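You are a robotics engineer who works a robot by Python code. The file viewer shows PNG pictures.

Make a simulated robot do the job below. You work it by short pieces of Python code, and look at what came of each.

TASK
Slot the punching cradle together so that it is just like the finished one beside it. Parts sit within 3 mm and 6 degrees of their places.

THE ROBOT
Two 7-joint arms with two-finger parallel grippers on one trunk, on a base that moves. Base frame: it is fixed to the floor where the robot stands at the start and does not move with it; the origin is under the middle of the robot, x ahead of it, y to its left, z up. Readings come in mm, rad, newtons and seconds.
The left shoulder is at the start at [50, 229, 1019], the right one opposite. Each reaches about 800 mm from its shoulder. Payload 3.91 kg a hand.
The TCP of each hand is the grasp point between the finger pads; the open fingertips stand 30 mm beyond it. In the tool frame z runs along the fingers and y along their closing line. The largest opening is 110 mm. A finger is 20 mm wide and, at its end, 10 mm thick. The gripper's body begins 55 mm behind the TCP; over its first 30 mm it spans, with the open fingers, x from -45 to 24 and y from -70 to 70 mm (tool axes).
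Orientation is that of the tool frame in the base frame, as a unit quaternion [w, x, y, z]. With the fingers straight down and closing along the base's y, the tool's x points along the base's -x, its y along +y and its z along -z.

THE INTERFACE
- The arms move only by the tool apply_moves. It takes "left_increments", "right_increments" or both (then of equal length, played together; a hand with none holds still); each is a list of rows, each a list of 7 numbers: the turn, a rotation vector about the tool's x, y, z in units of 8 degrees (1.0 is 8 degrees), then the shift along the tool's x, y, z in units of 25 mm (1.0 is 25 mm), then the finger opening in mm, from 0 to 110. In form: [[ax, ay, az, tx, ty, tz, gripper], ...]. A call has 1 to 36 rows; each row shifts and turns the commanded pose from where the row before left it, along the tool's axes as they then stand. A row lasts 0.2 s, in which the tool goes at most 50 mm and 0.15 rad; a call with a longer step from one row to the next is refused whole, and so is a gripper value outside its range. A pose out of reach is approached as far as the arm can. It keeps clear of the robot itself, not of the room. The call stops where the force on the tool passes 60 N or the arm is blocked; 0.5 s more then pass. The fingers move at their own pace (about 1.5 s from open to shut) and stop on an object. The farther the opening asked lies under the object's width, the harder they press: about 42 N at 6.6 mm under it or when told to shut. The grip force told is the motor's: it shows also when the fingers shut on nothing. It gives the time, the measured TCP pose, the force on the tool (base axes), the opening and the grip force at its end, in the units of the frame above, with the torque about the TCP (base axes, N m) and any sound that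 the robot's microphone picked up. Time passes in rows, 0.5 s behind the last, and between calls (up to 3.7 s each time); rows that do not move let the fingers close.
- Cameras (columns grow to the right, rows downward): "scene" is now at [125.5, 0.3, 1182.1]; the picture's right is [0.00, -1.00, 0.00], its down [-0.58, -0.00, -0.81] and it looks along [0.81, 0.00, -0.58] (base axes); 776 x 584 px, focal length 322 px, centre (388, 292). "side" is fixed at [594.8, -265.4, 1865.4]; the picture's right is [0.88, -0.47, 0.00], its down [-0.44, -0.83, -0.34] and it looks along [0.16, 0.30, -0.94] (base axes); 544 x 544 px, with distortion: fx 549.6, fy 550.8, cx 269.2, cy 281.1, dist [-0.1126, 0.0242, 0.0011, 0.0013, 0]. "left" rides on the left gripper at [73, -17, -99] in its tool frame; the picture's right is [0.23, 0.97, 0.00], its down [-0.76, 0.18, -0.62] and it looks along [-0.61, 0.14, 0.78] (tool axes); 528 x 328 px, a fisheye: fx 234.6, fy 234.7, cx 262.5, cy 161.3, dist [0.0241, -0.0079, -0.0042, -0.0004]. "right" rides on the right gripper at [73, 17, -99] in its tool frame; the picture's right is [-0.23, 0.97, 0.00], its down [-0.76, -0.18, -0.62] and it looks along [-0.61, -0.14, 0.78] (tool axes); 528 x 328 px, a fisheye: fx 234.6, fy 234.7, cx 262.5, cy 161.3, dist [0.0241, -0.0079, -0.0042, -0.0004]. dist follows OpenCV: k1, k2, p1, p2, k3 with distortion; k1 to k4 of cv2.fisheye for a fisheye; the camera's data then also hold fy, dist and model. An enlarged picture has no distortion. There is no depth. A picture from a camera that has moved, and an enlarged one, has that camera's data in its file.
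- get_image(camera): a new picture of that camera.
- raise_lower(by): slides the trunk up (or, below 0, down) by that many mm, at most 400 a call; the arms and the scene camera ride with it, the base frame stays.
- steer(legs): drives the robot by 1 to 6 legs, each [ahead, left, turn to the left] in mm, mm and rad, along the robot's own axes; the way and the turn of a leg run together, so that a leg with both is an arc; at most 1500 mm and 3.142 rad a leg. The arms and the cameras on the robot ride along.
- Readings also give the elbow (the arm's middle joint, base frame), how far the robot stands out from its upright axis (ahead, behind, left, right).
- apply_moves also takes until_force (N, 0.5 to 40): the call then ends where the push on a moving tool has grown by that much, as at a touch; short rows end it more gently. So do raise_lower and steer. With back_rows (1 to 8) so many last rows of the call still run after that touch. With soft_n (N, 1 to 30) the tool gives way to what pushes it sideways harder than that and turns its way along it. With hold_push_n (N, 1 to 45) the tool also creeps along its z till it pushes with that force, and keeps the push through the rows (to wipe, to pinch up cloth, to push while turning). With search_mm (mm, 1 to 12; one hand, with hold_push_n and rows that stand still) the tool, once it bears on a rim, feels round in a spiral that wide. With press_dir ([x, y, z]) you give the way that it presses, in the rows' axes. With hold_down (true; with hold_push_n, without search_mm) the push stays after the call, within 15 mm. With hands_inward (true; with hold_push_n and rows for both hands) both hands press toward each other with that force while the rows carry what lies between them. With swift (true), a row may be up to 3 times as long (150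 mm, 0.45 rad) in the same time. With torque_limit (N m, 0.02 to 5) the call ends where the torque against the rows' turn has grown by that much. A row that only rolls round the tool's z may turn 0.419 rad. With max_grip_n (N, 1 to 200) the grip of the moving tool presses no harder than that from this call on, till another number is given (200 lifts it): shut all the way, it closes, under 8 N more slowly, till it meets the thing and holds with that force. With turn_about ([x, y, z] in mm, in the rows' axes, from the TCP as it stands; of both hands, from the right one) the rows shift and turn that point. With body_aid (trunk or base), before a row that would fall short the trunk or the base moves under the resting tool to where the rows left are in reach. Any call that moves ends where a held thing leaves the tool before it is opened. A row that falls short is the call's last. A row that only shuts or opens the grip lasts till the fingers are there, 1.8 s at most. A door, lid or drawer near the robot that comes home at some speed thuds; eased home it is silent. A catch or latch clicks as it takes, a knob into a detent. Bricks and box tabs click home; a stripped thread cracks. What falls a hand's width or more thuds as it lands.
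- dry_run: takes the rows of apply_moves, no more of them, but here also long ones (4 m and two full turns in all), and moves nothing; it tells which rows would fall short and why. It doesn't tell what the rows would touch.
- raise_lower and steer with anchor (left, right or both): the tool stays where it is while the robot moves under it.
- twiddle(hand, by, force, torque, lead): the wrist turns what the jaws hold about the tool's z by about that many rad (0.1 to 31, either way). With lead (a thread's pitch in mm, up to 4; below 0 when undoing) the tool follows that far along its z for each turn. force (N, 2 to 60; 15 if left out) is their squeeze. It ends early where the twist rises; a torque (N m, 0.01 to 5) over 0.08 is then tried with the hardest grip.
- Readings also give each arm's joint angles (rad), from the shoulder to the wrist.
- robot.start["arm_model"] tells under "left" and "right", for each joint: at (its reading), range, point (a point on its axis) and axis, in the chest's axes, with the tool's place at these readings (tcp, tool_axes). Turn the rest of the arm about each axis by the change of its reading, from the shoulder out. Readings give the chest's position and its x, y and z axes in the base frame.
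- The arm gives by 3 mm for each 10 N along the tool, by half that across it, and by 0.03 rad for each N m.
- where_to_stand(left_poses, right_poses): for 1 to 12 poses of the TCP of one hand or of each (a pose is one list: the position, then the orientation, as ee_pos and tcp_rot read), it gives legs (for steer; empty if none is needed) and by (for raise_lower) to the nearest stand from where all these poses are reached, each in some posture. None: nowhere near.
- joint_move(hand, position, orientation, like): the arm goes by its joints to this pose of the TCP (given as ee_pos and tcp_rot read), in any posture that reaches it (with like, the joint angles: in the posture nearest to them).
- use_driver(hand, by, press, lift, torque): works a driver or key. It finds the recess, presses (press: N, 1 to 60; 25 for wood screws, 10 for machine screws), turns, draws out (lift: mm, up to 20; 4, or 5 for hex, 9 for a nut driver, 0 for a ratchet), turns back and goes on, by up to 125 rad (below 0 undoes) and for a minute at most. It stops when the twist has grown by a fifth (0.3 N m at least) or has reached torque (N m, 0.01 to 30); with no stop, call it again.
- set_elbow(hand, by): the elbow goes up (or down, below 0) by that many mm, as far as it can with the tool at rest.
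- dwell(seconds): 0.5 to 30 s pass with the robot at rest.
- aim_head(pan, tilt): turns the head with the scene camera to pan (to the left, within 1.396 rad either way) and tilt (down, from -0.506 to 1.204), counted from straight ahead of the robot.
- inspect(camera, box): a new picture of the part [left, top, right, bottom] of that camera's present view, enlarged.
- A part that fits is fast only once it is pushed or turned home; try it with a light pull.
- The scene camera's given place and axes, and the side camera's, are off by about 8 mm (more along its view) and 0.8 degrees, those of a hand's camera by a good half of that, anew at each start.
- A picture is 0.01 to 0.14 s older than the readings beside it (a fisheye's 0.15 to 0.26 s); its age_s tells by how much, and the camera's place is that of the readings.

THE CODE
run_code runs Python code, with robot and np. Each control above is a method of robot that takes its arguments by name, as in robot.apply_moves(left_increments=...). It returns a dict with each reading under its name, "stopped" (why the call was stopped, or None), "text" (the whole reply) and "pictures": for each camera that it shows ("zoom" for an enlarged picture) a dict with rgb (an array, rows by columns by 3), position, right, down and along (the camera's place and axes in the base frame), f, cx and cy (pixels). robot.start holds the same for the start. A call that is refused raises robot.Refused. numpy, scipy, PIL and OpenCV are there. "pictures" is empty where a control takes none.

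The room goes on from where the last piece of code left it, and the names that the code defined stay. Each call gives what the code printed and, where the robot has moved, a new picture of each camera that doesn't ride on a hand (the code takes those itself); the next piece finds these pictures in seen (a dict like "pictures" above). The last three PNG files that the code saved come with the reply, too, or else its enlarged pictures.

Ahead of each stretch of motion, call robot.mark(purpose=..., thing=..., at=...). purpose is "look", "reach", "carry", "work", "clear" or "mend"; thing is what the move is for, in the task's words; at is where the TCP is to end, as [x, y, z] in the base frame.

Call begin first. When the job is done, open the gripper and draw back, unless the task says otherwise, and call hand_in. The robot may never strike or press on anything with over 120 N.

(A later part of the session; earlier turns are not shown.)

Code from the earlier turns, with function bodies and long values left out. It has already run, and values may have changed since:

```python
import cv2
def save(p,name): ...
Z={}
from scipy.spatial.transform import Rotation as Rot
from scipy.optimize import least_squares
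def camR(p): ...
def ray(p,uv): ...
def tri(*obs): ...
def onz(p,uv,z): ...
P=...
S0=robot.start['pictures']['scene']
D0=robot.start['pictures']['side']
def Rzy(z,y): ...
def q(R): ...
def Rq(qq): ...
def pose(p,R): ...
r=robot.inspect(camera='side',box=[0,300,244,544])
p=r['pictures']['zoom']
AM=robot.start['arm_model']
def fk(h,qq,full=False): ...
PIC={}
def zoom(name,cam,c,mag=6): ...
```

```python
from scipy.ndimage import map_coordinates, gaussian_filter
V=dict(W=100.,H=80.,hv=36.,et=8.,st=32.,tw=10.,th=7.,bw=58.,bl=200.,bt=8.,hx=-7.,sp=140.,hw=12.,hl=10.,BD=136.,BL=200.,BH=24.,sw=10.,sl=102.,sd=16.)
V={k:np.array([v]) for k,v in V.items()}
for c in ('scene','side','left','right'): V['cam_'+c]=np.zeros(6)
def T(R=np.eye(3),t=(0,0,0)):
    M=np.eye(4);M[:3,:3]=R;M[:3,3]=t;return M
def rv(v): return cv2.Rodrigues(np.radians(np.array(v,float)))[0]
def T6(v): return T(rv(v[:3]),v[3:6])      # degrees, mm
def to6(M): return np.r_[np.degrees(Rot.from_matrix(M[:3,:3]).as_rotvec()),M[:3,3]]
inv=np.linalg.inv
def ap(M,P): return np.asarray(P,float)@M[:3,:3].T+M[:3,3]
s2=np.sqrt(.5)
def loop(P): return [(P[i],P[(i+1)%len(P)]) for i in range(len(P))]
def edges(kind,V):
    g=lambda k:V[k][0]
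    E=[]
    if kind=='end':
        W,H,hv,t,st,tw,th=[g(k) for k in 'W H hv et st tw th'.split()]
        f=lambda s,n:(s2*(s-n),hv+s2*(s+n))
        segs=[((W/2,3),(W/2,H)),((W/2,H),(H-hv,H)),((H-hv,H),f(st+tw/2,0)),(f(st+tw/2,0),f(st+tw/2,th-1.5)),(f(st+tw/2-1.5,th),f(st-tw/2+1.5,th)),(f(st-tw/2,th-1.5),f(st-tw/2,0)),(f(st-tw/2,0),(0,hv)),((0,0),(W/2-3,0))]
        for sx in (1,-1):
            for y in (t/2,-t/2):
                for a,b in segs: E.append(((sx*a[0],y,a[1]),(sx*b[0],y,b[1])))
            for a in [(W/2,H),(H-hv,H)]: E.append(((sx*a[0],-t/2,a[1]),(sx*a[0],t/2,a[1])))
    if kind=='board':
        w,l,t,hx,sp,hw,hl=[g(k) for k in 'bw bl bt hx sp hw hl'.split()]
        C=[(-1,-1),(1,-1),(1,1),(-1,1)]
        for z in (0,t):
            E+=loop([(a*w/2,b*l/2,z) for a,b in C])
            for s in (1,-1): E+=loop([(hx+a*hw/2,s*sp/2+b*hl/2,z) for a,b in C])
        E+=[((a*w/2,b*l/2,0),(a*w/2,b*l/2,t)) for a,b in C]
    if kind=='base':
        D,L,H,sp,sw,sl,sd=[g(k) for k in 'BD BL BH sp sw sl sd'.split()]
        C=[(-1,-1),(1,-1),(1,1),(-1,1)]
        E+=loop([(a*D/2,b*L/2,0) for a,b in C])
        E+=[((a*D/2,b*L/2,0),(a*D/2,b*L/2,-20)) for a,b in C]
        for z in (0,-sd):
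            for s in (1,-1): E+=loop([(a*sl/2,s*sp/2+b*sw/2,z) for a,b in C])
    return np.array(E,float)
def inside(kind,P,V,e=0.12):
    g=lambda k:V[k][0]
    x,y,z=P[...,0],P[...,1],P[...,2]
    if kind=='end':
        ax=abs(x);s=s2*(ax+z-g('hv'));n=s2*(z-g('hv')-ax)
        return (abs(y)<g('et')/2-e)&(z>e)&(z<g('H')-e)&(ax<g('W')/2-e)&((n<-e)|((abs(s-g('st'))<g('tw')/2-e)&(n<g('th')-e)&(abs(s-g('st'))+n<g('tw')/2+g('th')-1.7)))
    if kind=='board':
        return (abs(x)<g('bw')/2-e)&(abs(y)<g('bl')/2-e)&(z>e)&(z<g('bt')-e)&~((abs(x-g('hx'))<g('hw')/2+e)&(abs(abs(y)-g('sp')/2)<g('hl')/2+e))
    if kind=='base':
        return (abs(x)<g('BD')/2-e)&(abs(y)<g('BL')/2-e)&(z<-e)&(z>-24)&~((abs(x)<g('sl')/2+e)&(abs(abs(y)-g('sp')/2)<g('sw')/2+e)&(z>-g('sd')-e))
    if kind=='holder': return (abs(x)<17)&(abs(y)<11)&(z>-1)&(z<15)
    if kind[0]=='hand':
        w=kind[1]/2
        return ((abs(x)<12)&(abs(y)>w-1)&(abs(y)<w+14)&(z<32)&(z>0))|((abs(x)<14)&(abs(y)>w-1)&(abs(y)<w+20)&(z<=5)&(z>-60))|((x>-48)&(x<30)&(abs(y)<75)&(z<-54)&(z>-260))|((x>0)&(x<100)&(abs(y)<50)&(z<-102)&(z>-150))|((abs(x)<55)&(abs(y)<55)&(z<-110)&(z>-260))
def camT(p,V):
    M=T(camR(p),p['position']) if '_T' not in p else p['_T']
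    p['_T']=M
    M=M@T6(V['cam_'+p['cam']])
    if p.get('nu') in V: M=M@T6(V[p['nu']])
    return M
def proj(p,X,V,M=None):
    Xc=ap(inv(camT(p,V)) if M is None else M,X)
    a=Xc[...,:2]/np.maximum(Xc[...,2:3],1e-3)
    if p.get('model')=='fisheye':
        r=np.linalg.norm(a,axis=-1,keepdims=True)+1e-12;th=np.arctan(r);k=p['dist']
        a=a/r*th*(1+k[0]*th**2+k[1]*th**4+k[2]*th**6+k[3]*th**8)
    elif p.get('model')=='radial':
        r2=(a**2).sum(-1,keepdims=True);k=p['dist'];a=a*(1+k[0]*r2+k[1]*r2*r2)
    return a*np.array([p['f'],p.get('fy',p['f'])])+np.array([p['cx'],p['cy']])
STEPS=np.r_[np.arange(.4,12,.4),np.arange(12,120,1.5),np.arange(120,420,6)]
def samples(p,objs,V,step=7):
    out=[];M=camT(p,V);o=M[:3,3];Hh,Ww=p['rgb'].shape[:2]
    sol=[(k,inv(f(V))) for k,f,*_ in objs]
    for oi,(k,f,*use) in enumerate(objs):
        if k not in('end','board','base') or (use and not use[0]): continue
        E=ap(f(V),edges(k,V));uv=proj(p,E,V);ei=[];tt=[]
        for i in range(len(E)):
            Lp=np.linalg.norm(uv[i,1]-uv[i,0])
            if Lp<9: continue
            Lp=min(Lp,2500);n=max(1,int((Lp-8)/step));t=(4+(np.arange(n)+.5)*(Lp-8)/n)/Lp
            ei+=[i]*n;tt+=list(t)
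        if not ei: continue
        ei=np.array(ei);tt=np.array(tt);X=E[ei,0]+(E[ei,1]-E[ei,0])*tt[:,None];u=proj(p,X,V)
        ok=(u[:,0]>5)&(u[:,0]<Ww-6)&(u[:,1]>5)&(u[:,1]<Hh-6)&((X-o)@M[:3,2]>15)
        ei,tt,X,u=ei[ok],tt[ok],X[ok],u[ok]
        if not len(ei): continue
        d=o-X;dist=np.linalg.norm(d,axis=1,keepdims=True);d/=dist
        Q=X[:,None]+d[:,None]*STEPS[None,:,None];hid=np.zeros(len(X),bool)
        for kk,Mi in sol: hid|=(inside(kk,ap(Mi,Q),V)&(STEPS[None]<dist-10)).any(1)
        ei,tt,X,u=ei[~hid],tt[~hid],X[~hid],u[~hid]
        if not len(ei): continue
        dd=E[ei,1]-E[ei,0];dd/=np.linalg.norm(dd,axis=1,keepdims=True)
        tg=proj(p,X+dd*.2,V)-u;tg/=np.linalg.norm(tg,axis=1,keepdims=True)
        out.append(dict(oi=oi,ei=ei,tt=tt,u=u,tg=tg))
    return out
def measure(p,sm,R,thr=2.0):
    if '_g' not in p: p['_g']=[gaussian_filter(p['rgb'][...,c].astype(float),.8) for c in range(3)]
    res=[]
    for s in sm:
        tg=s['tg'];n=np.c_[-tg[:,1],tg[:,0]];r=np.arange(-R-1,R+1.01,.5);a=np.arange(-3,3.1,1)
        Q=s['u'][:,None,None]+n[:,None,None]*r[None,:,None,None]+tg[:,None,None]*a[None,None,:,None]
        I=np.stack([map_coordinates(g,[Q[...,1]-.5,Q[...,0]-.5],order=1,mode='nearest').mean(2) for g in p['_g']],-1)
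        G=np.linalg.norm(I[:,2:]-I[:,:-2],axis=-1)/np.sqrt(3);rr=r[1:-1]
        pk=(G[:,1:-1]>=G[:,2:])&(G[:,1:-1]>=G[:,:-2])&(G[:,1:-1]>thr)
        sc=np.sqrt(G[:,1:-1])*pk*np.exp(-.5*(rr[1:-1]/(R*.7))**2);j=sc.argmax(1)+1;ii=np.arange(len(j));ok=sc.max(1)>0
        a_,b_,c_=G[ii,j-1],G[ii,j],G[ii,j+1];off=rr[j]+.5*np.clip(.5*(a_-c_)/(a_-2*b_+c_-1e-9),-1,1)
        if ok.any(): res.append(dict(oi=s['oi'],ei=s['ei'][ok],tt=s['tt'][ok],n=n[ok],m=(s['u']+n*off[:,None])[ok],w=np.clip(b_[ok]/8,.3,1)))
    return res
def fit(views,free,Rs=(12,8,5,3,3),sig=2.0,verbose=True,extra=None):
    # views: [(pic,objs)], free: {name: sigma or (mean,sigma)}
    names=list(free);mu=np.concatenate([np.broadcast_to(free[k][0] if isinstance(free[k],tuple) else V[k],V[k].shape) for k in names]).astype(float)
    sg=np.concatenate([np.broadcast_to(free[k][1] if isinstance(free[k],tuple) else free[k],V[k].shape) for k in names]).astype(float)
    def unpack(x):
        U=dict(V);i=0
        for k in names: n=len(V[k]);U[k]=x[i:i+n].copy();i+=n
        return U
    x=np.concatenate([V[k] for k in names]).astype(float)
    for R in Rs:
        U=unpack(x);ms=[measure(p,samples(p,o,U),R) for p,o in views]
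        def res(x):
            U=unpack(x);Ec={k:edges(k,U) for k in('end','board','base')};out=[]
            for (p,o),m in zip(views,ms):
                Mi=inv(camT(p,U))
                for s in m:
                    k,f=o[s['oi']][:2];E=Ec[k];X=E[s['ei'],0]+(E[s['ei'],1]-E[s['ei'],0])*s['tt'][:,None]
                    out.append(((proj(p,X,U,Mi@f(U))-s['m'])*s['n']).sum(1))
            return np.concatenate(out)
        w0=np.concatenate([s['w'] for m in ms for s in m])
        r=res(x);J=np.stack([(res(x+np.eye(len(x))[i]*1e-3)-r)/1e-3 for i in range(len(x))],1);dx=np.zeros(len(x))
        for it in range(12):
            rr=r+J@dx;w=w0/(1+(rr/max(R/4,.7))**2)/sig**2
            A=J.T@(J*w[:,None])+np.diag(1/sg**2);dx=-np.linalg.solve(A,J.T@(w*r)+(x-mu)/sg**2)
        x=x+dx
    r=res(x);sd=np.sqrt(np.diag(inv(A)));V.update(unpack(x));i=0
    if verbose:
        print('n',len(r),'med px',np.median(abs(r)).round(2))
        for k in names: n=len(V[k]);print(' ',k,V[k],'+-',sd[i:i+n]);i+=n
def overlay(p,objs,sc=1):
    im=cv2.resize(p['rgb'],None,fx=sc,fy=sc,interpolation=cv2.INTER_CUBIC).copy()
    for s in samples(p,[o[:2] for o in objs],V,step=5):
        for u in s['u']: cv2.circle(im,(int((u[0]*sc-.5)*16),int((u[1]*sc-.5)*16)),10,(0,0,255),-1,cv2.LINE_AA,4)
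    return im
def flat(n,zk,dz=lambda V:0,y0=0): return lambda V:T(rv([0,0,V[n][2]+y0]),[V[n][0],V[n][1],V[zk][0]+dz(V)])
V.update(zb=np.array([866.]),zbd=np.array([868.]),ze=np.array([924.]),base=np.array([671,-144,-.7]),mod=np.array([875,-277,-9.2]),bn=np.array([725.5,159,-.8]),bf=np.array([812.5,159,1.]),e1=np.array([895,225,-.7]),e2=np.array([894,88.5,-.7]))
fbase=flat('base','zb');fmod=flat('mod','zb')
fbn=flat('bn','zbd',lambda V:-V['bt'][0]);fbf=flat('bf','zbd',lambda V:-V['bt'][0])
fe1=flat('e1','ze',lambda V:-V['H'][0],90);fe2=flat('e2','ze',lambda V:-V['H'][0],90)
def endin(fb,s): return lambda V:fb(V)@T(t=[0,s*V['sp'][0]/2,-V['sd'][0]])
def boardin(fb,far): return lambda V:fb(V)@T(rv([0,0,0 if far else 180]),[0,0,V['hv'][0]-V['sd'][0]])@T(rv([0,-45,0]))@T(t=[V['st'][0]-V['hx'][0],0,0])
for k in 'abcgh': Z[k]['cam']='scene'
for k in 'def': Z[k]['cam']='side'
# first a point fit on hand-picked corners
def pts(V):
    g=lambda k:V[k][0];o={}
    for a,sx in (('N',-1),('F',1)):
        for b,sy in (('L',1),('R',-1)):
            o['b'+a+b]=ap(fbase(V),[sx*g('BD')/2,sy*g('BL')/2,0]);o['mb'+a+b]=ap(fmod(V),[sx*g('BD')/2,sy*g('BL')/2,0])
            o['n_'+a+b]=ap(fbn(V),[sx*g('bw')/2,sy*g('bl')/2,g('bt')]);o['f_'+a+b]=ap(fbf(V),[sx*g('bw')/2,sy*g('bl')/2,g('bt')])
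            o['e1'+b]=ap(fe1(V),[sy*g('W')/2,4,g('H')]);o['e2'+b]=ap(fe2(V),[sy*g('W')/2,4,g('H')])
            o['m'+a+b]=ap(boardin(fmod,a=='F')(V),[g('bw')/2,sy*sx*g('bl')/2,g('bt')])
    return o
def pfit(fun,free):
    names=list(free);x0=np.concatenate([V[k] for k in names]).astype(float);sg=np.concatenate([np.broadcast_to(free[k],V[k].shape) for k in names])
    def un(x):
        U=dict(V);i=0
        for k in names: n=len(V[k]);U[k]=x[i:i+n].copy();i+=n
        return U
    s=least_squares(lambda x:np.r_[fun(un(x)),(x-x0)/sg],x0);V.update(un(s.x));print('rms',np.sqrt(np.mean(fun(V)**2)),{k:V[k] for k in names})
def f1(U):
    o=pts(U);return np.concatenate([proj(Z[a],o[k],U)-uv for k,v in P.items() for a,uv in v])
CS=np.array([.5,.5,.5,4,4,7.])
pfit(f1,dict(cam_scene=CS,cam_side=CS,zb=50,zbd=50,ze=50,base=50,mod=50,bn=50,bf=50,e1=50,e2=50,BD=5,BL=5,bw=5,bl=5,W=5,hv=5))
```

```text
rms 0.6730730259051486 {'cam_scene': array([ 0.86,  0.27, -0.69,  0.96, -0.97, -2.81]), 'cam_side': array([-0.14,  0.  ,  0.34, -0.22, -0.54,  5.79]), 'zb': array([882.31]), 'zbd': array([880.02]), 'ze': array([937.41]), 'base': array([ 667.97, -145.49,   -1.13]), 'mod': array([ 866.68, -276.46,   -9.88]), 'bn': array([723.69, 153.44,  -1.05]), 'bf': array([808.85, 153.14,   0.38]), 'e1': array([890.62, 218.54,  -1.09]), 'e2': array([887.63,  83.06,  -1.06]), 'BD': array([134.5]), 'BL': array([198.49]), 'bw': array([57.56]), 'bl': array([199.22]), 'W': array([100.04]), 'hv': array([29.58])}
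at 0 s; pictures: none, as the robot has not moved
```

```python
V['H'][0]=74
def model_objs(fb): return [('base',fb),('end',endin(fb,1)),('end',endin(fb,-1)),('board',boardin(fb,True)),('board',boardin(fb,False))]
O0=[('base',fbase),('board',fbn),('board',fbf),('end',fe1),('end',fe2),('holder',fe1),('holder',fe2)]+model_objs(fmod)
views0=[(PIC[k],O0) for k in PIC if k[:2] in('s0','d0')]
DIM={k:3 for k in 'W H hv et st tw th bw bl bt hx sp hw hl BD BL sw sl sd'.split()}
POS=dict(zb=50,zbd=50,ze=50,base=50,mod=50,bn=50,bf=50,e1=50,e2=50)
import time;t0=time.time()
fit(views0,dict(cam_scene=(0,CS),cam_side=(0,CS),**POS,**DIM),Rs=(8,6,4,3,3))
print(time.time()-t0)
save(overlay(PIC['s0_ends'],O0,2),'a.png');save(overlay(PIC['s0_model'],O0,2),'b.png');save(np.hstack([overlay(PIC['d0_e2'],O0,1.5),overlay(PIC['d0_modR'],O0,1.5)]),'c.png')
```

```text
n 5365 med px 0.12
  cam_scene [ 0.92  0.35 -0.76  1.02 -0.36 -2.09] +- [0.02 0.25 0.18 3.18 3.56 4.26]
  cam_side [-0.14  0.12  0.28 -0.27 -0.76  3.01] +- [0.05 0.11 0.29 3.41 3.16 5.12]
  zb [881.54] +- [4.53]
  zbd [878.81] +- [4.54]
  ze [936.25] +- [4.39]
  base [ 669.68 -146.74   -1.13] +- [3.63 3.39 0.31]
  mod [ 869.74 -278.31   -9.63] +- [4.18 4.19 0.31]
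  bn [725.58 152.94  -1.01] +- [4.12 3.72 0.31]
  bf [810.96 152.47   0.47] +- [4.33 3.98 0.31]
  e1 [892.97 218.4   -1.  ] +- [4.71 4.37 0.32]
  e2 [890.63  82.49  -0.97] +- [4.43 4.16 0.32]
  W [99.98] +- [0.56]
  H [72.45] +- [0.43]
  hv [30.] +- [0.21]
  et [9.13] +- [0.1]
  st [29.96] +- [0.24]
  tw [11.98] +- [0.34]
  th [6.] +- [0.17]
  bw [58.09] +- [0.32]
  bl [200.09] +- [1.1]
  bt [6.12] +- [0.06]
  hx [-6.98] +- [0.19]
  sp [139.91] +- [0.78]
  hw [12.] +- [3.]
  hl [0.7] +- [0.19]
  BD [135.73] +- [0.75]
  BL [199.45] +- [1.1]
  sw [5.41] +- [0.13]
  sl [101.73] +- [0.72]
  sd [13.45] +- [0.18]
2.4779834747314453
at 0 s; pictures: a.png, b.png, c.png
```

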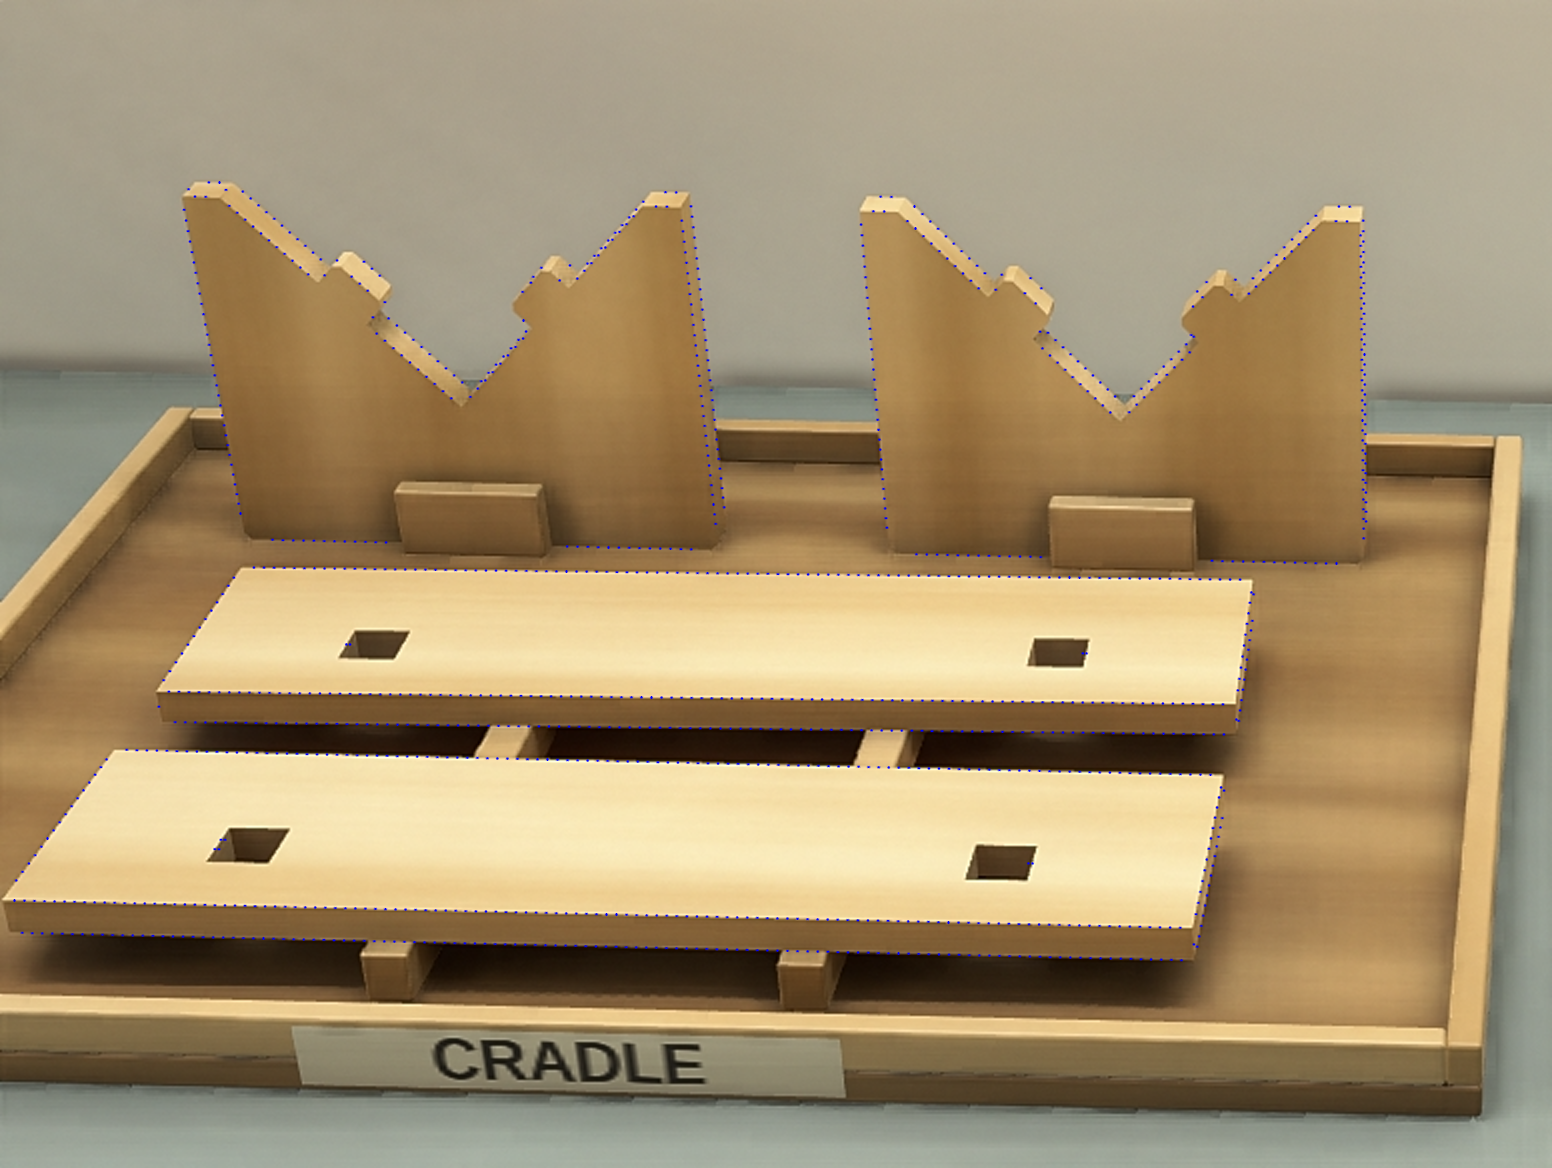

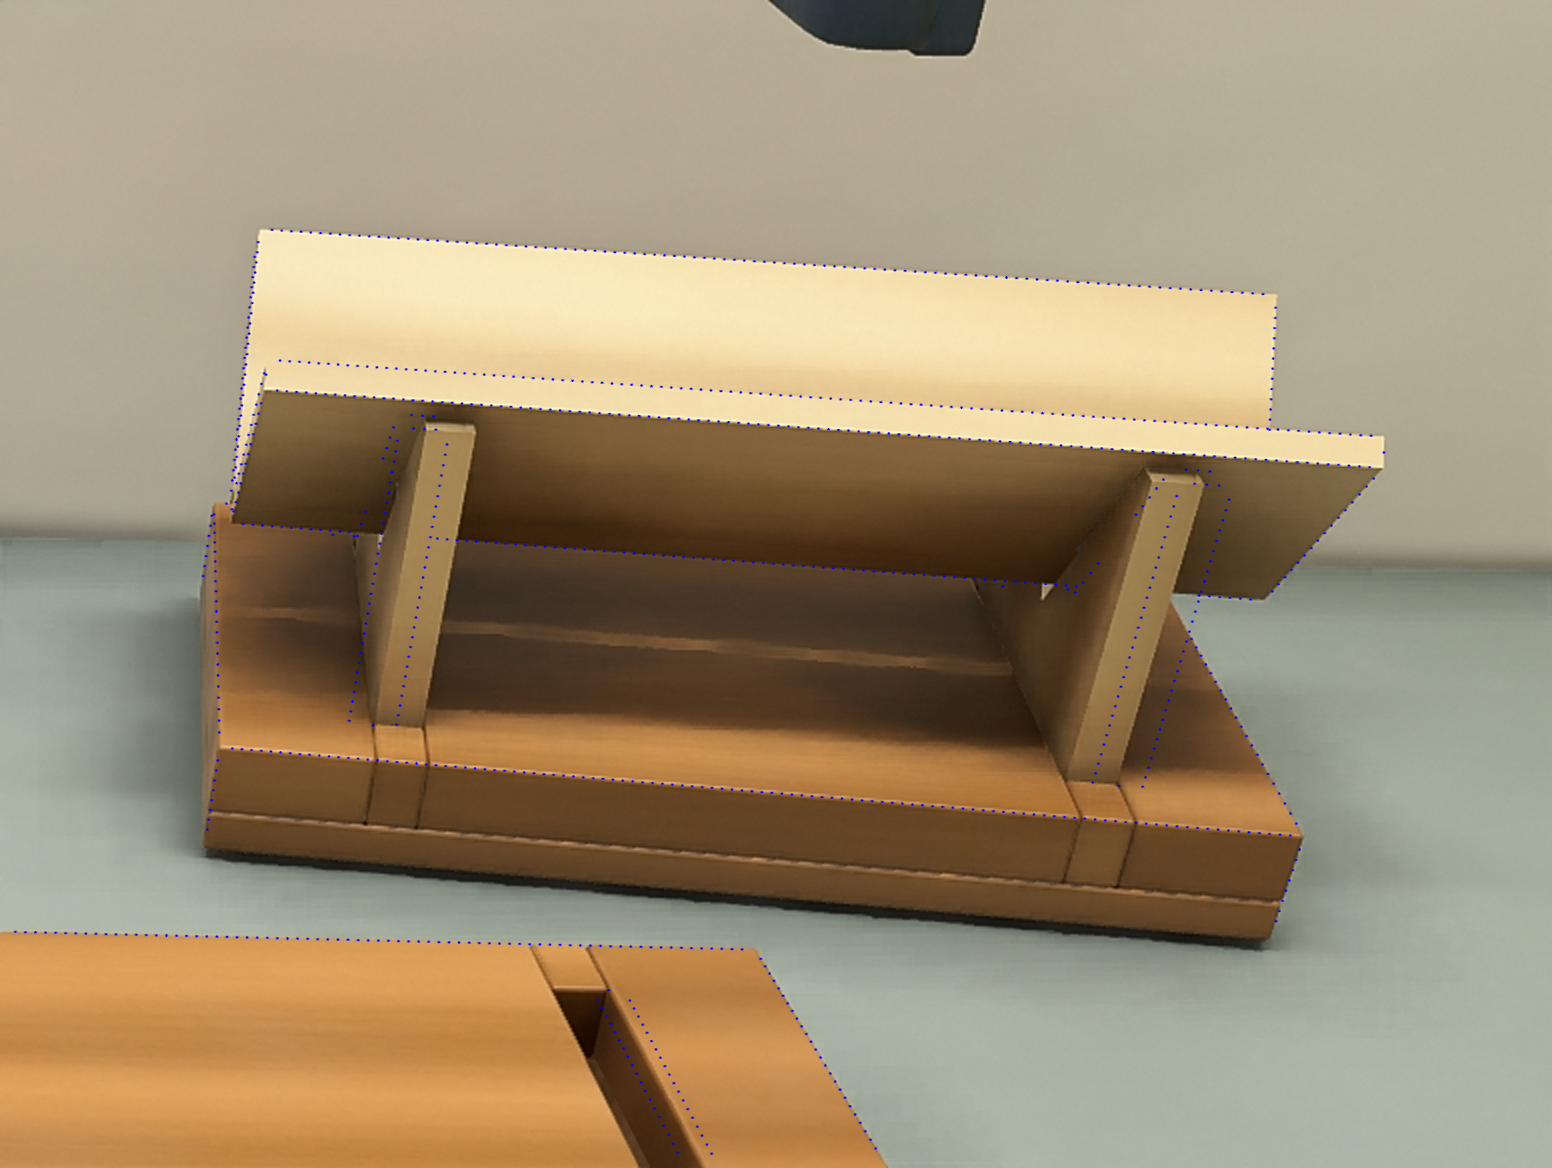

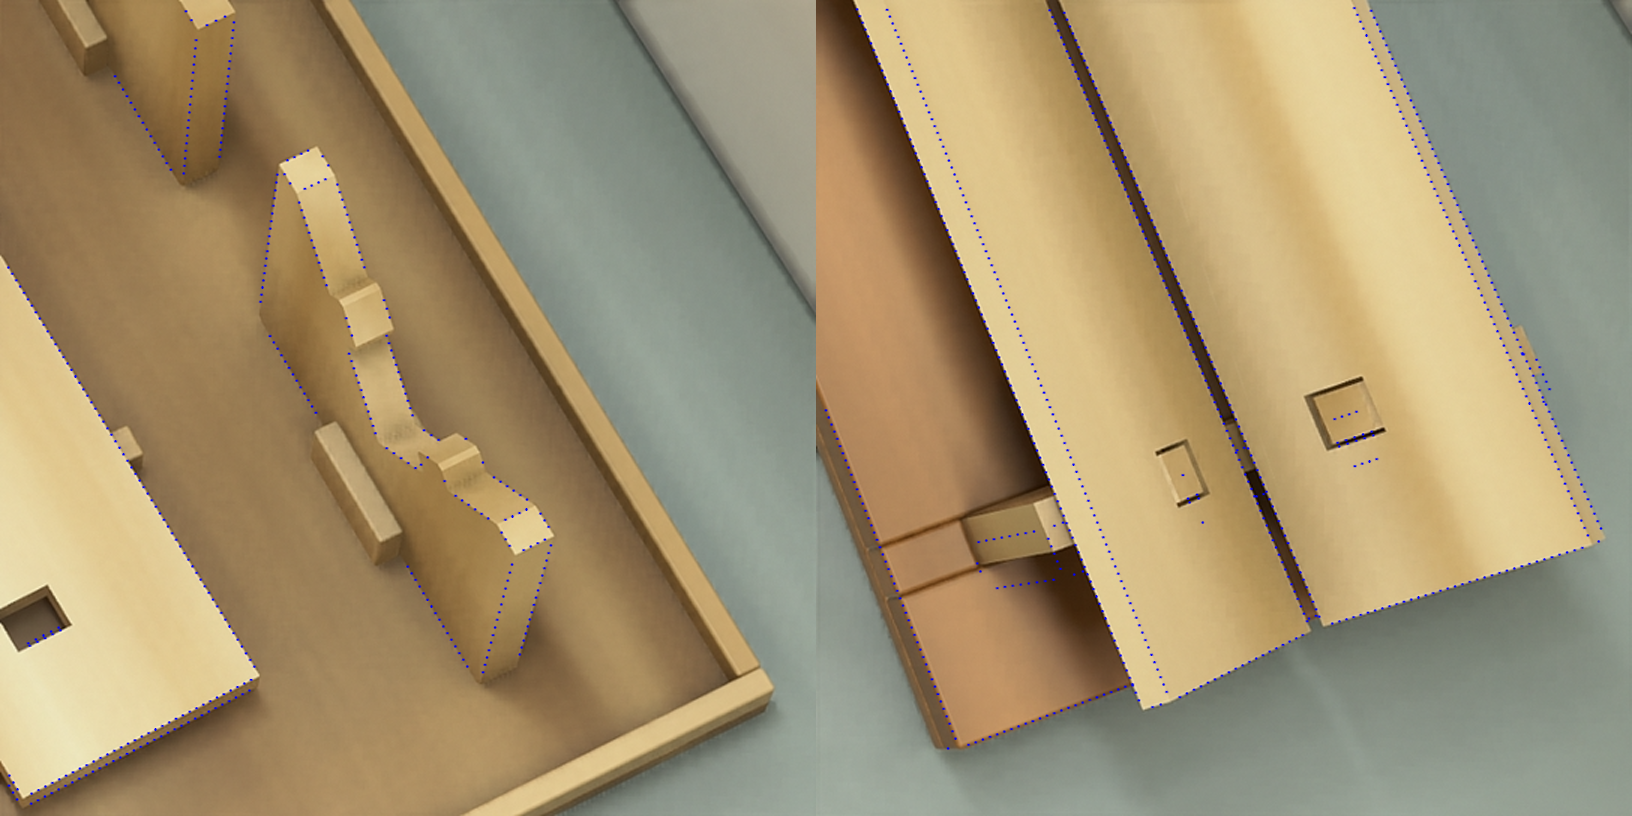

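```python
for k,v in dict(sp=130,hl=11,hw=13.5,sw=10.5,sd=14).items(): V[k][0]=v
fit(views0,dict(cam_scene=(0,CS),cam_side=(0,CS),**POS,**DIM),Rs=(5,4,3,3))
save(overlay(PIC['s0_base'],O0,2),'a.png');save(np.hstack([overlay(PIC['d0_bn'],O0,1.5),overlay(PIC['d0_bf'],O0,1.5)]),'b.png');save(np.hstack([overlay(PIC['d0_baseL'],O0,1.5),overlay(PIC['d0_modR'],O0,1.5)]),'c.png')
```

```text
n 6122 med px 0.12
  cam_scene [ 0.91  0.31 -0.74  1.1  -0.1  -2.1 ] +- [0.02 0.25 0.18 3.18 3.56 4.26]
  cam_side [-0.11  0.15  0.32 -0.11 -0.94  2.55] +- [0.05 0.11 0.29 3.41 3.16 5.13]
  zb [880.56] +- [4.54]
  zbd [877.92] +- [4.55]
  ze [935.47] +- [4.39]
  base [ 670.57 -146.65   -1.13] +- [3.63 3.38 0.31]
  mod [ 870.7  -278.24   -9.69] +- [4.17 4.18 0.31]
  bn [726.72 153.83  -1.07] +- [4.12 3.71 0.31]
  bf [812.27 153.35   0.41] +- [4.33 3.97 0.31]
  e1 [894.49 219.39  -1.06] +- [4.71 4.36 0.32]
  e2 [891.99  83.15  -1.03] +- [4.42 4.15 0.32]
  W [100.21] +- [0.56]
  H [72.58] +- [0.43]
  hv [30.07] +- [0.2]
  et [9.14] +- [0.08]
  st [30.02] +- [0.19]
  tw [12.04] +- [0.34]
  th [5.99] +- [0.17]
  bw [58.19] +- [0.32]
  bl [200.47] +- [1.11]
  bt [6.13] +- [0.05]
  hx [-7.] +- [0.09]
  sp [130.31] +- [0.72]
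  hw [13.09] +- [0.18]
  hl [10.72] +- [0.14]
  BD [136.16] +- [0.75]
  BL [199.43] +- [1.1]
  sw [10.46] +- [0.09]
  sl [101.68] +- [0.62]
  sd [13.53] +- [0.15]
at 0 s; pictures: a.png, b.png, c.png
```

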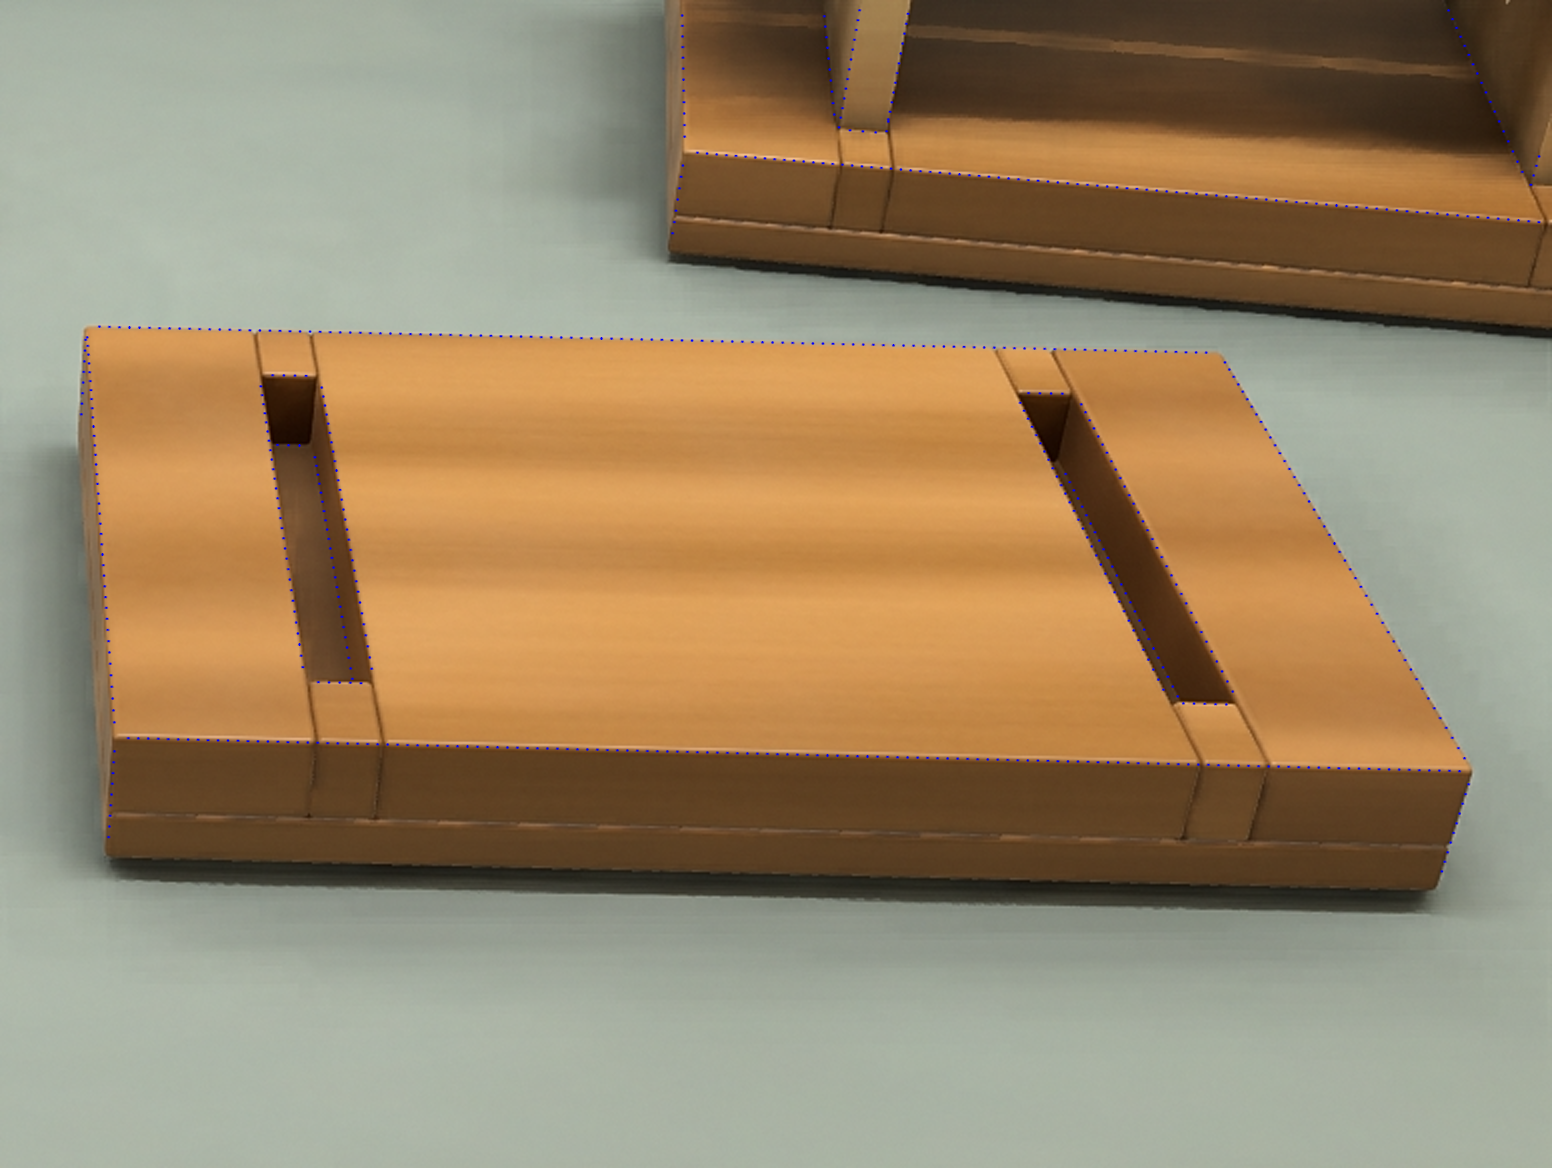

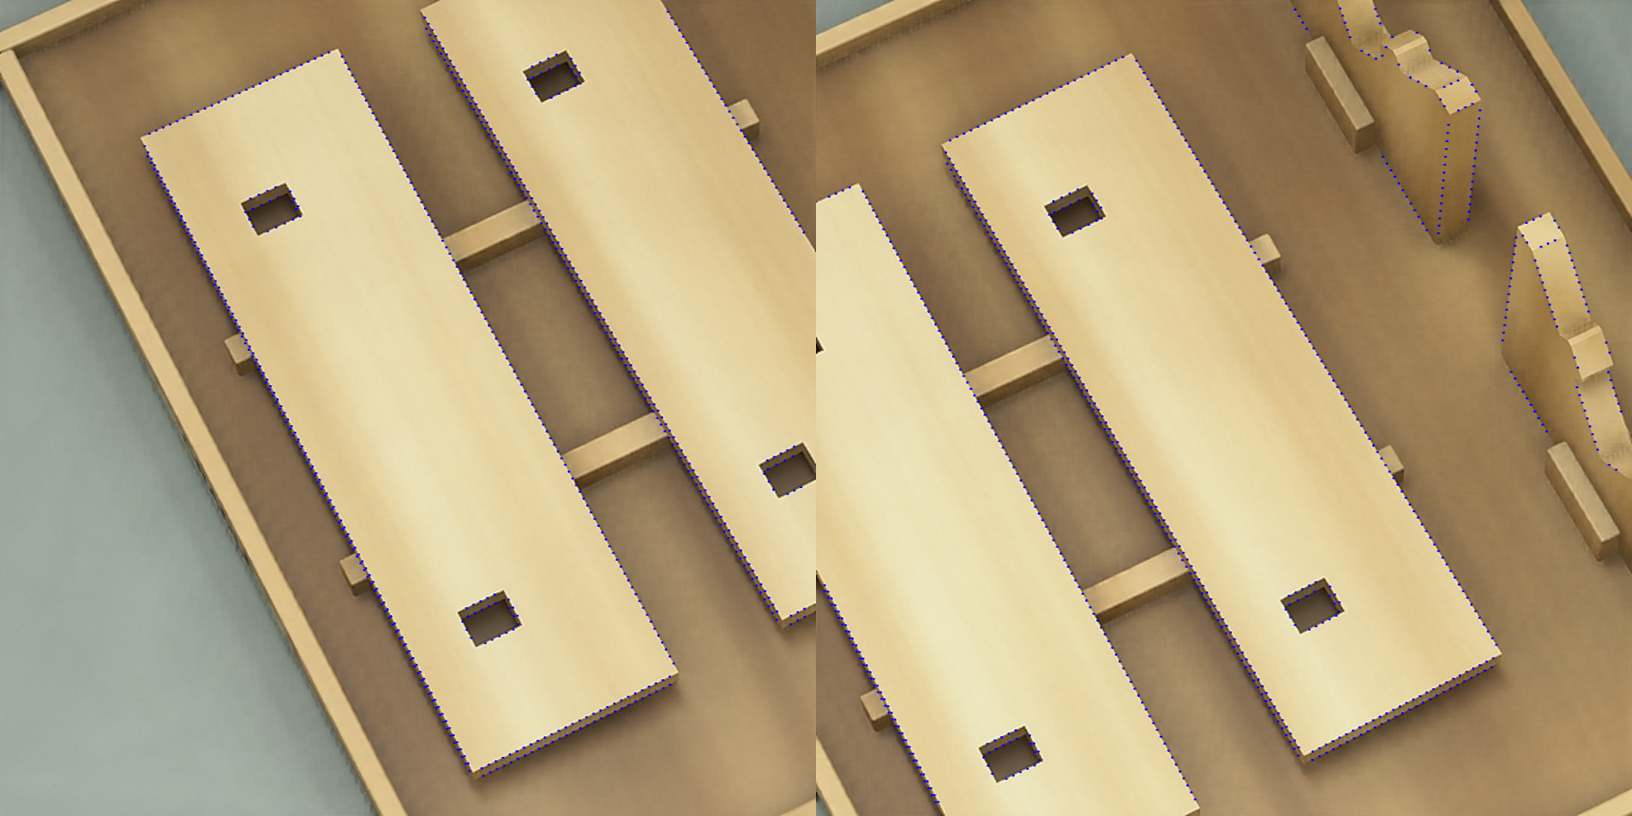

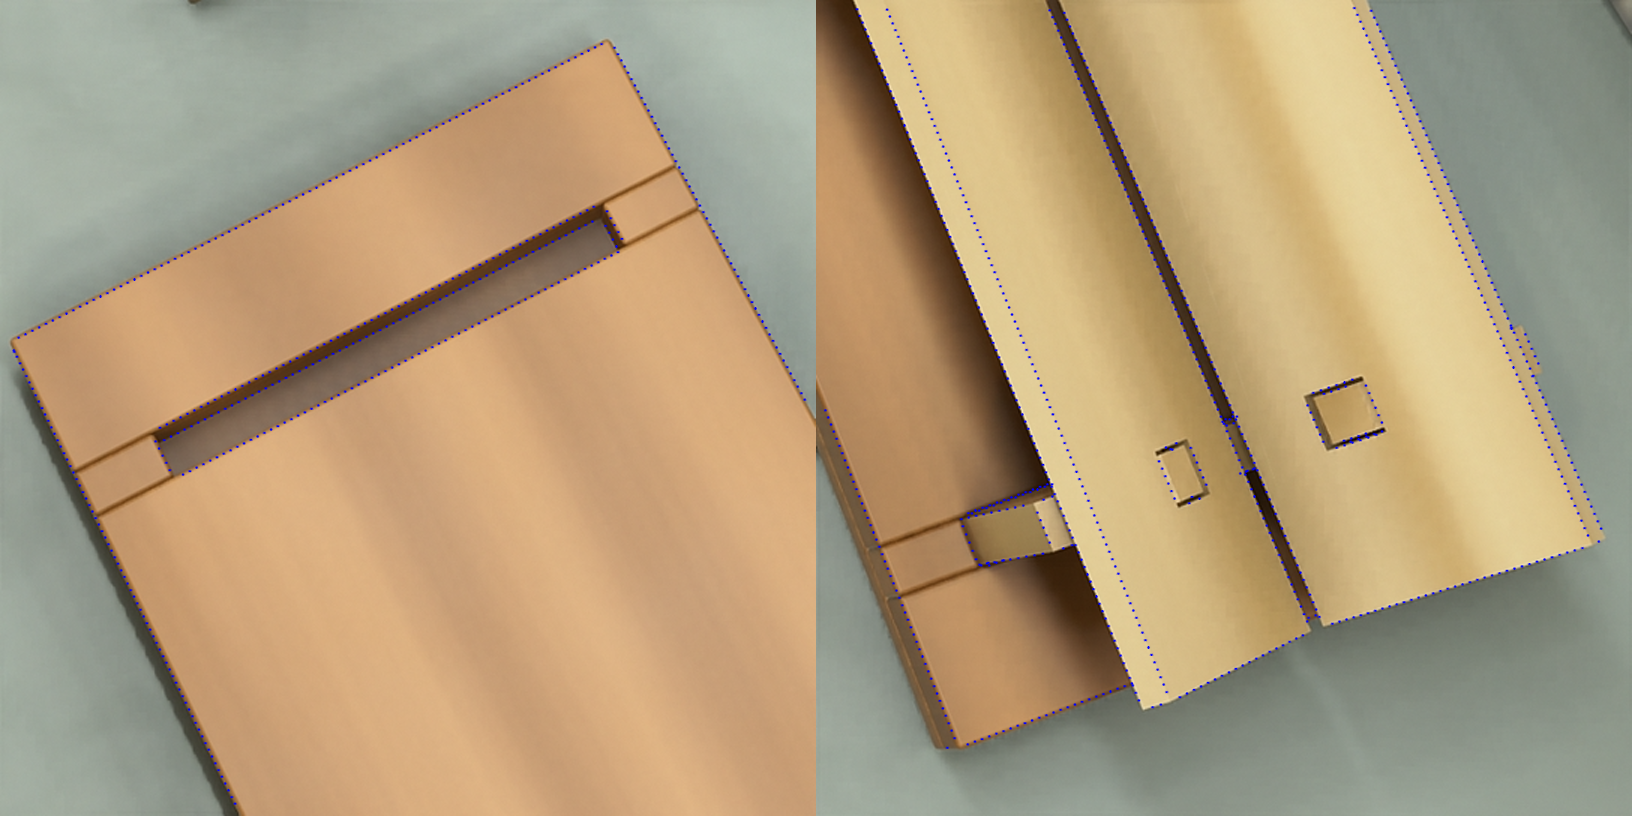

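```python
def rows_from(T0,poses,grips):
    rows=[];A=T0
    if np.isscalar(grips): grips=[grips]*len(poses)
    for B,g in zip(poses,grips):
        d=to6(inv(A)@B);rows.append([float(x) for x in np.r_[d[:3]/8,d[3:]/25,g]]);A=B
    return rows
def tcp(r,h): return T(Rq(r[h+'_tcp_rot']),r[h+'_ee_pos'])
def down(az):  # fingers down, tool x (camera side) toward azimuth az
    a=np.radians(az);x=np.array([np.cos(a),np.sin(a),0]);z=np.array([0,0,-1.]);return np.array([x,np.cross(z,x),z]).T
def up(M,d): return T(t=[0,0,d])@M
def back(M,d): return M@T(t=[0,0,-d])
TL0=tcp(robot.start,'left');TR0=tcp(robot.start,'right')
pe1=T(down(269),[894,219,910]);pe2=T(down(269),[892,83,910]);sR=T(down(359),[669,-212,914]);sL=T(down(359),[672,-82,914])
Gb=T(down(270),[0,0,27])  # tool in board frame, width grip
pbf=fbf(V)@Gb;pbn=fbn(V)@Gb;plf=boardin(fbase,True)(V)@Gb
def stand(x,y,h,dz): return inv(T(rv([0,0,h]),[x,y,dz]))
seq=[up(pe2,90),pe2,up(pe2,60),up(sR,60),sR,up(sR,90),up(pe1,90),pe1,up(pe1,60),up(sL,60),sL,up(sL,90),up(pbf,90),pbf,up(pbf,80),back(plf,100),plf]
S=stand(230,30,-25,100)
r=robot.dry_run(left_increments=rows_from(TL0,[S@M for M in seq],60));print(r['text']);print(r.keys())
```

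```text
every row is in reach
dict_keys(['stopped', 'text', 'every row is in reach', 'pictures'])
at 0 s; pictures: scene, side
```

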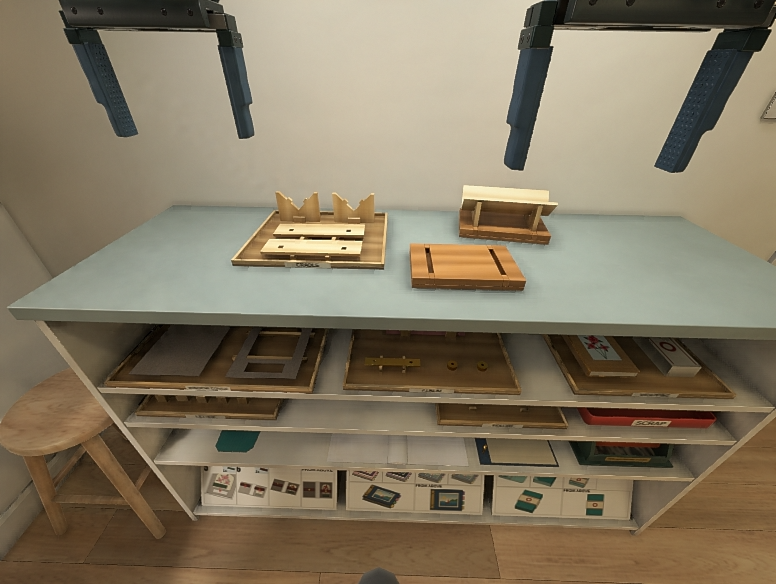

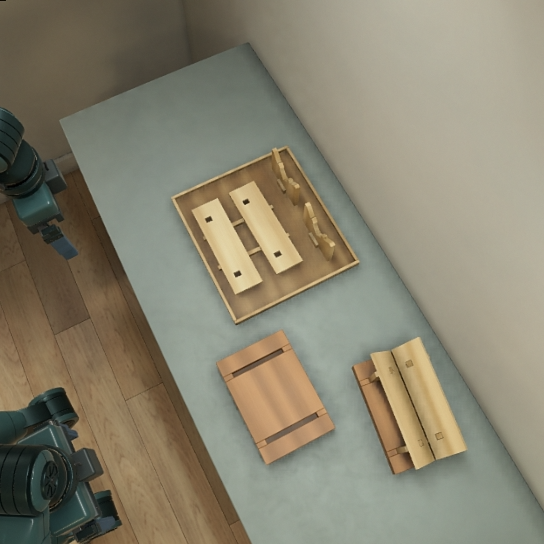

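```python
def ik(h,M,q0,iters=60,null=True):
    lo,hi=np.array(AM[h]['range']).T;qq=np.array(q0,float)
    for it in range(iters):
        P_,R_,pts_,axs=fk(h,qq,True)
        e=np.r_[(M[:3,3]-P_)/300,cv2.Rodrigues(M[:3,:3]@R_.T)[0].ravel()]
        J=np.vstack([np.cross(axs,P_-pts_).T/300,axs.T]);Ji=J.T@inv(J@J.T+1e-4*np.eye(6))
        d=Ji@e
        if null and it<iters-6:
            g=np.exp(-(qq-lo)/.25)-np.exp(-(hi-qq)/.25);d=d+(np.eye(7)-Ji@J)@g*.25
        d*=min(1,.3/abs(d).max());qq=np.clip(qq+d,lo,hi)
    return qq,np.linalg.norm(e)*300,min((qq-lo).min(),(hi-qq).min()),pts_[3]
def Ge(sgn,y=0,depth=30): 
    z=np.array([-1.,0,0]);x=np.array([0,sgn,0.]);return T(np.array([x,np.cross(z,x),z]).T,[29+30-depth,y,3])
def hand_pose(S,p,yaw=-90,tilt=45): return inv(S)@T(rv([0,0,yaw])@rv([0,-tilt,0]),p)
CH=T(t=[0,0,-1019])
def evalstand(st,show=False):
    S=stand(*st);ql=AM['left']['at'];out=[]
    HB=hand_pose(S,[430,-30,1060-st[3]])
    for n,M in [('pe2',pe2),('sR',sR),('pe1',pe1),('sL',sL),('pbf',pbf),('plfb',back(plf,70)),('plf',plf),('pbn',pbn),('ho',HB@Gb)]:
        ql,e,m,el=ik('left',CH@S@M,ql);out.append(m if e<1 else -e/100)
        if show: print(n,ql,round(e,1),round(m,2),el)
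    for sg in (1,-1):
        qr=AM['right']['at']
        for n,M in [('ho',HB@Ge(sg)),('plb',back(boardin(fbase,False)(V)@Ge(sg),60)),('pl',boardin(fbase,False)(V)@Ge(sg))]:
            qr,e,m,el=ik('right',CH@S@M,qr);out.append(m if e<1 else -e/100)
            if show: print(sg,n,qr,round(e,1),round(m,2),el)
    return np.array(out)
evalstand((230,30,-25,100),True)
for st in [(230,30,-25,0),(230,30,-25,100),(230,30,-25,180),(200,0,-30,100),(200,-50,-30,100),(200,50,-30,100),(180,0,-40,100),(180,50,-45,100),(230,-50,-20,100),(250,-70,-10,100),(270,-70,0,100)]:
    print(st,evalstand(st))
```

```text
pe2 [ 1.67  0.73 -1.83  1.13 -1.42  1.43 -0.77] 0.0 0.58 [294.03 420.16  19.62]
sR [ 1.68  0.06 -1.78  1.23 -1.4   1.41  1.56] 0.0 0.46 [359.29 228.29  28.59]
pe1 [ 1.65  1.04 -1.76  1.22 -1.49  1.47 -0.97] 0.0 0.54 [224.54 485.73  10.06]
sL [ 1.72  0.49 -1.81  1.74 -1.46  1.38  1.65] 0.0 0.62 [330.42 356.86  38.61]
pbf [ 1.65  1.09 -1.77  1.64 -1.54  1.44 -0.58] 0.0 0.57 [210.61 494.73   8.25]
plfb [ 2.08  0.04 -1.98  1.93 -1.83  1.55  0.71] 0.0 0.44 [324.98 221.92 144.26]
plf [ 1.88  0.11 -2.02  1.84 -2.04  1.53  0.63] 0.0 0.48 [347.54 245.63  87.58]
pbn [ 1.67  1.23 -1.79  2.01 -1.59  1.45 -0.38] 0.0 0.51 [170.42 515.21   7.51]
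ho [ 1.66  0.62 -1.38  1.82 -1.16  1.05 -1.96] 0.0 0.69 [312.91 392.13  27.25]
1 ho [ 2.    0.78 -1.8   1.87 -0.79  0.9   0.88] 0.0 0.65 [ 264.21 -433.41   94.  ]
1 plb [ 1.19  0.43 -1.22  2.33 -2.49  1.71  2.76] 0.0 0.18 [ 321.51 -340.71 -101.52]
1 pl [ 1.13  0.41 -1.29  2.17 -2.6   1.56  2.7 ] 0.0 0.26 [ 315.68 -335.59 -120.65]
-1 ho [ 1.72  0.79 -1.44  1.87 -1.02  1.07 -2.1 ] 0.0 0.65 [ 279.12 -435.52   36.85]
-1 plb [ 1.83  0.47 -1.79  2.33 -2.28  1.3   0.05] 0.0 0.18 [ 327.   -351.52   69.02]
-1 pl [ 1.7   0.42 -1.84  2.17 -2.4   1.23  0.  ] 0.0 0.34 [ 339.51 -336.56   33.48]
(230, 30, -25, 0) [0.43 0.44 0.37 0.55 0.4  0.46 0.49 0.38 0.83 0.81 0.13 0.25 0.78 0.25 0.36]
(230, 30, -25, 100) [0.58 0.46 0.54 0.62 0.57 0.44 0.48 0.51 0.69 0.65 0.18 0.26 0.65 0.18 0.34]
(230, 30, -25, 180) [0.7  0.45 0.68 0.66 0.71 0.41 0.47 0.57 0.64 0.6  0.12 0.06 0.6  0.22 0.21]
(200, 0, -30, 100) [0.56 0.61 0.53 0.6  0.55 0.44 0.47 0.54 0.69 0.65 0.26 0.29 0.65 0.38 0.51]
(200, -50, -30, 100) [0.55 0.62 0.52 0.56 0.54 0.26 0.37 0.53 0.69 0.65 0.41 0.45 0.65 0.44 0.43]
(200, 50, -30, 100) [0.56 0.52 0.53 0.61 0.56 0.46 0.48 0.55 0.69 0.65 0.33 0.34 0.65 0.35 0.5 ]
(180, 0, -40, 100) [0.54 0.6  0.5  0.55 0.53 0.32 0.41 0.51 0.69 0.65 0.33 0.39 0.65 0.45 0.38]
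(180, 50, -45, 100) [0.54 0.59 0.5  0.55 0.53 0.38 0.4  0.47 0.69 0.65 0.13 0.41 0.65 0.51 0.42]
code12:11: RuntimeWarning: divide by zero encountered in scalar divide
  d*=min(1,.3/abs(d).max());qq=np.clip(qq+d,lo,hi)
(230, -50, -20, 100) [0.57 0.6  0.54 0.62 0.56 0.35 0.46 0.55 0.69 0.65 0.08 0.16 0.65 0.22 0.37]
(250, -70, -10, 100) [ 0.57  0.43  0.54  0.64  0.58  0.38  0.49  0.58  0.69  0.65 -0.54  0.06  0.65  0.08  0.21]
(270, -70, 0, 100) [ 0.56  0.21  0.53  0.62  0.6   0.3   0.34  0.61  0.69  0.65 -1.26 -0.43  0.65 -0.38  0.03]
at 0 s; pictures: none, as the robot has not moved
```

```python
p=zoom('legs','side',(75,460),3.2);save(p,'a.png')
def cray(p,uv):
    M=camT(p,V);d=M[:3,:3]@np.array([(uv[0]-p['cx'])/p['f'],(uv[1]-p['cy'])/p['f'],1]);return M[:3,3],d/np.linalg.norm(d)
def conz(p,uv,z):
    o,d=cray(p,uv);return o+d*(z-o[2])/d[2]
S0['cam']='scene'
for uv in [(8,308),(388,318),(775,329),(173,206),(680,217)]: print(conz(S0,uv,858))
for uv in [(195,520),(635,533)]: print('floor',conz(S0,uv,0))
for st in [(190,10,-30,100),(175,10,-30,100),(175,10,-35,120)]:
    S=stand(*st);print(st,evalstand(st))
    r=robot.dry_run(left_increments=rows_from(TL0,[S@M for M in seq],60));print(r['text'])
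    HB=hand_pose(S,[430,-30,1060-st[3]])
    for sg in (1,-1):
        r=robot.dry_run(left_increments=rows_from(TL0,[S@M for M in [pbn@T(t=[0,50,0]),HB@T(t=[0,50,0])@Gb,HB@T(t=[0,50,0])@Gb]],58),right_increments=rows_from(TR0,[S@M for M in [back(HB@Ge(sg),120),back(HB@Ge(sg),70),HB@Ge(sg)]],40));print(sg,r['text'])
        pl=boardin(fbase,False)(V)@Ge(sg)
        r=robot.dry_run(right_increments=rows_from(TR0,[S@M for M in [HB@Ge(sg),back(pl,70),pl,back(pl,70)]],40));print(sg,r['text'])
```

```text
[532.07 608.36 858.  ]
[520.15  -3.12 858.  ]
[ 506.42 -605.51  858.  ]
[999.36 601.27 858.  ]
[ 973.6  -803.22  858.  ]
floor [547.42 596.42   0.  ]
floor [ 526.28 -787.01    0.  ]
(190, 10, -30, 100) [0.56 0.6  0.53 0.6  0.55 0.46 0.48 0.54 0.69 0.65 0.28 0.31 0.65 0.41 0.52]
every row is in reach
1 every row is in reach
1 every row is in reach
-1 every row is in reach
-1 every row is in reach
(175, 10, -30, 100) [0.55 0.59 0.53 0.6  0.55 0.46 0.49 0.54 0.69 0.65 0.3  0.32 0.65 0.47 0.53]
every row is in reach
1 every row is in reach
1 every row is in reach
-1 every row is in reach
-1 every row is in reach
(175, 10, -35, 120) [0.59 0.62 0.56 0.6  0.58 0.43 0.46 0.59 0.67 0.63 0.47 0.5  0.63 0.54 0.49]
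every row is in reach
1 every row is in reach
1 every row is in reach
-1 every row is in reach
-1 every row is in reach
at 0 s; pictures: scene, side, a.png
```

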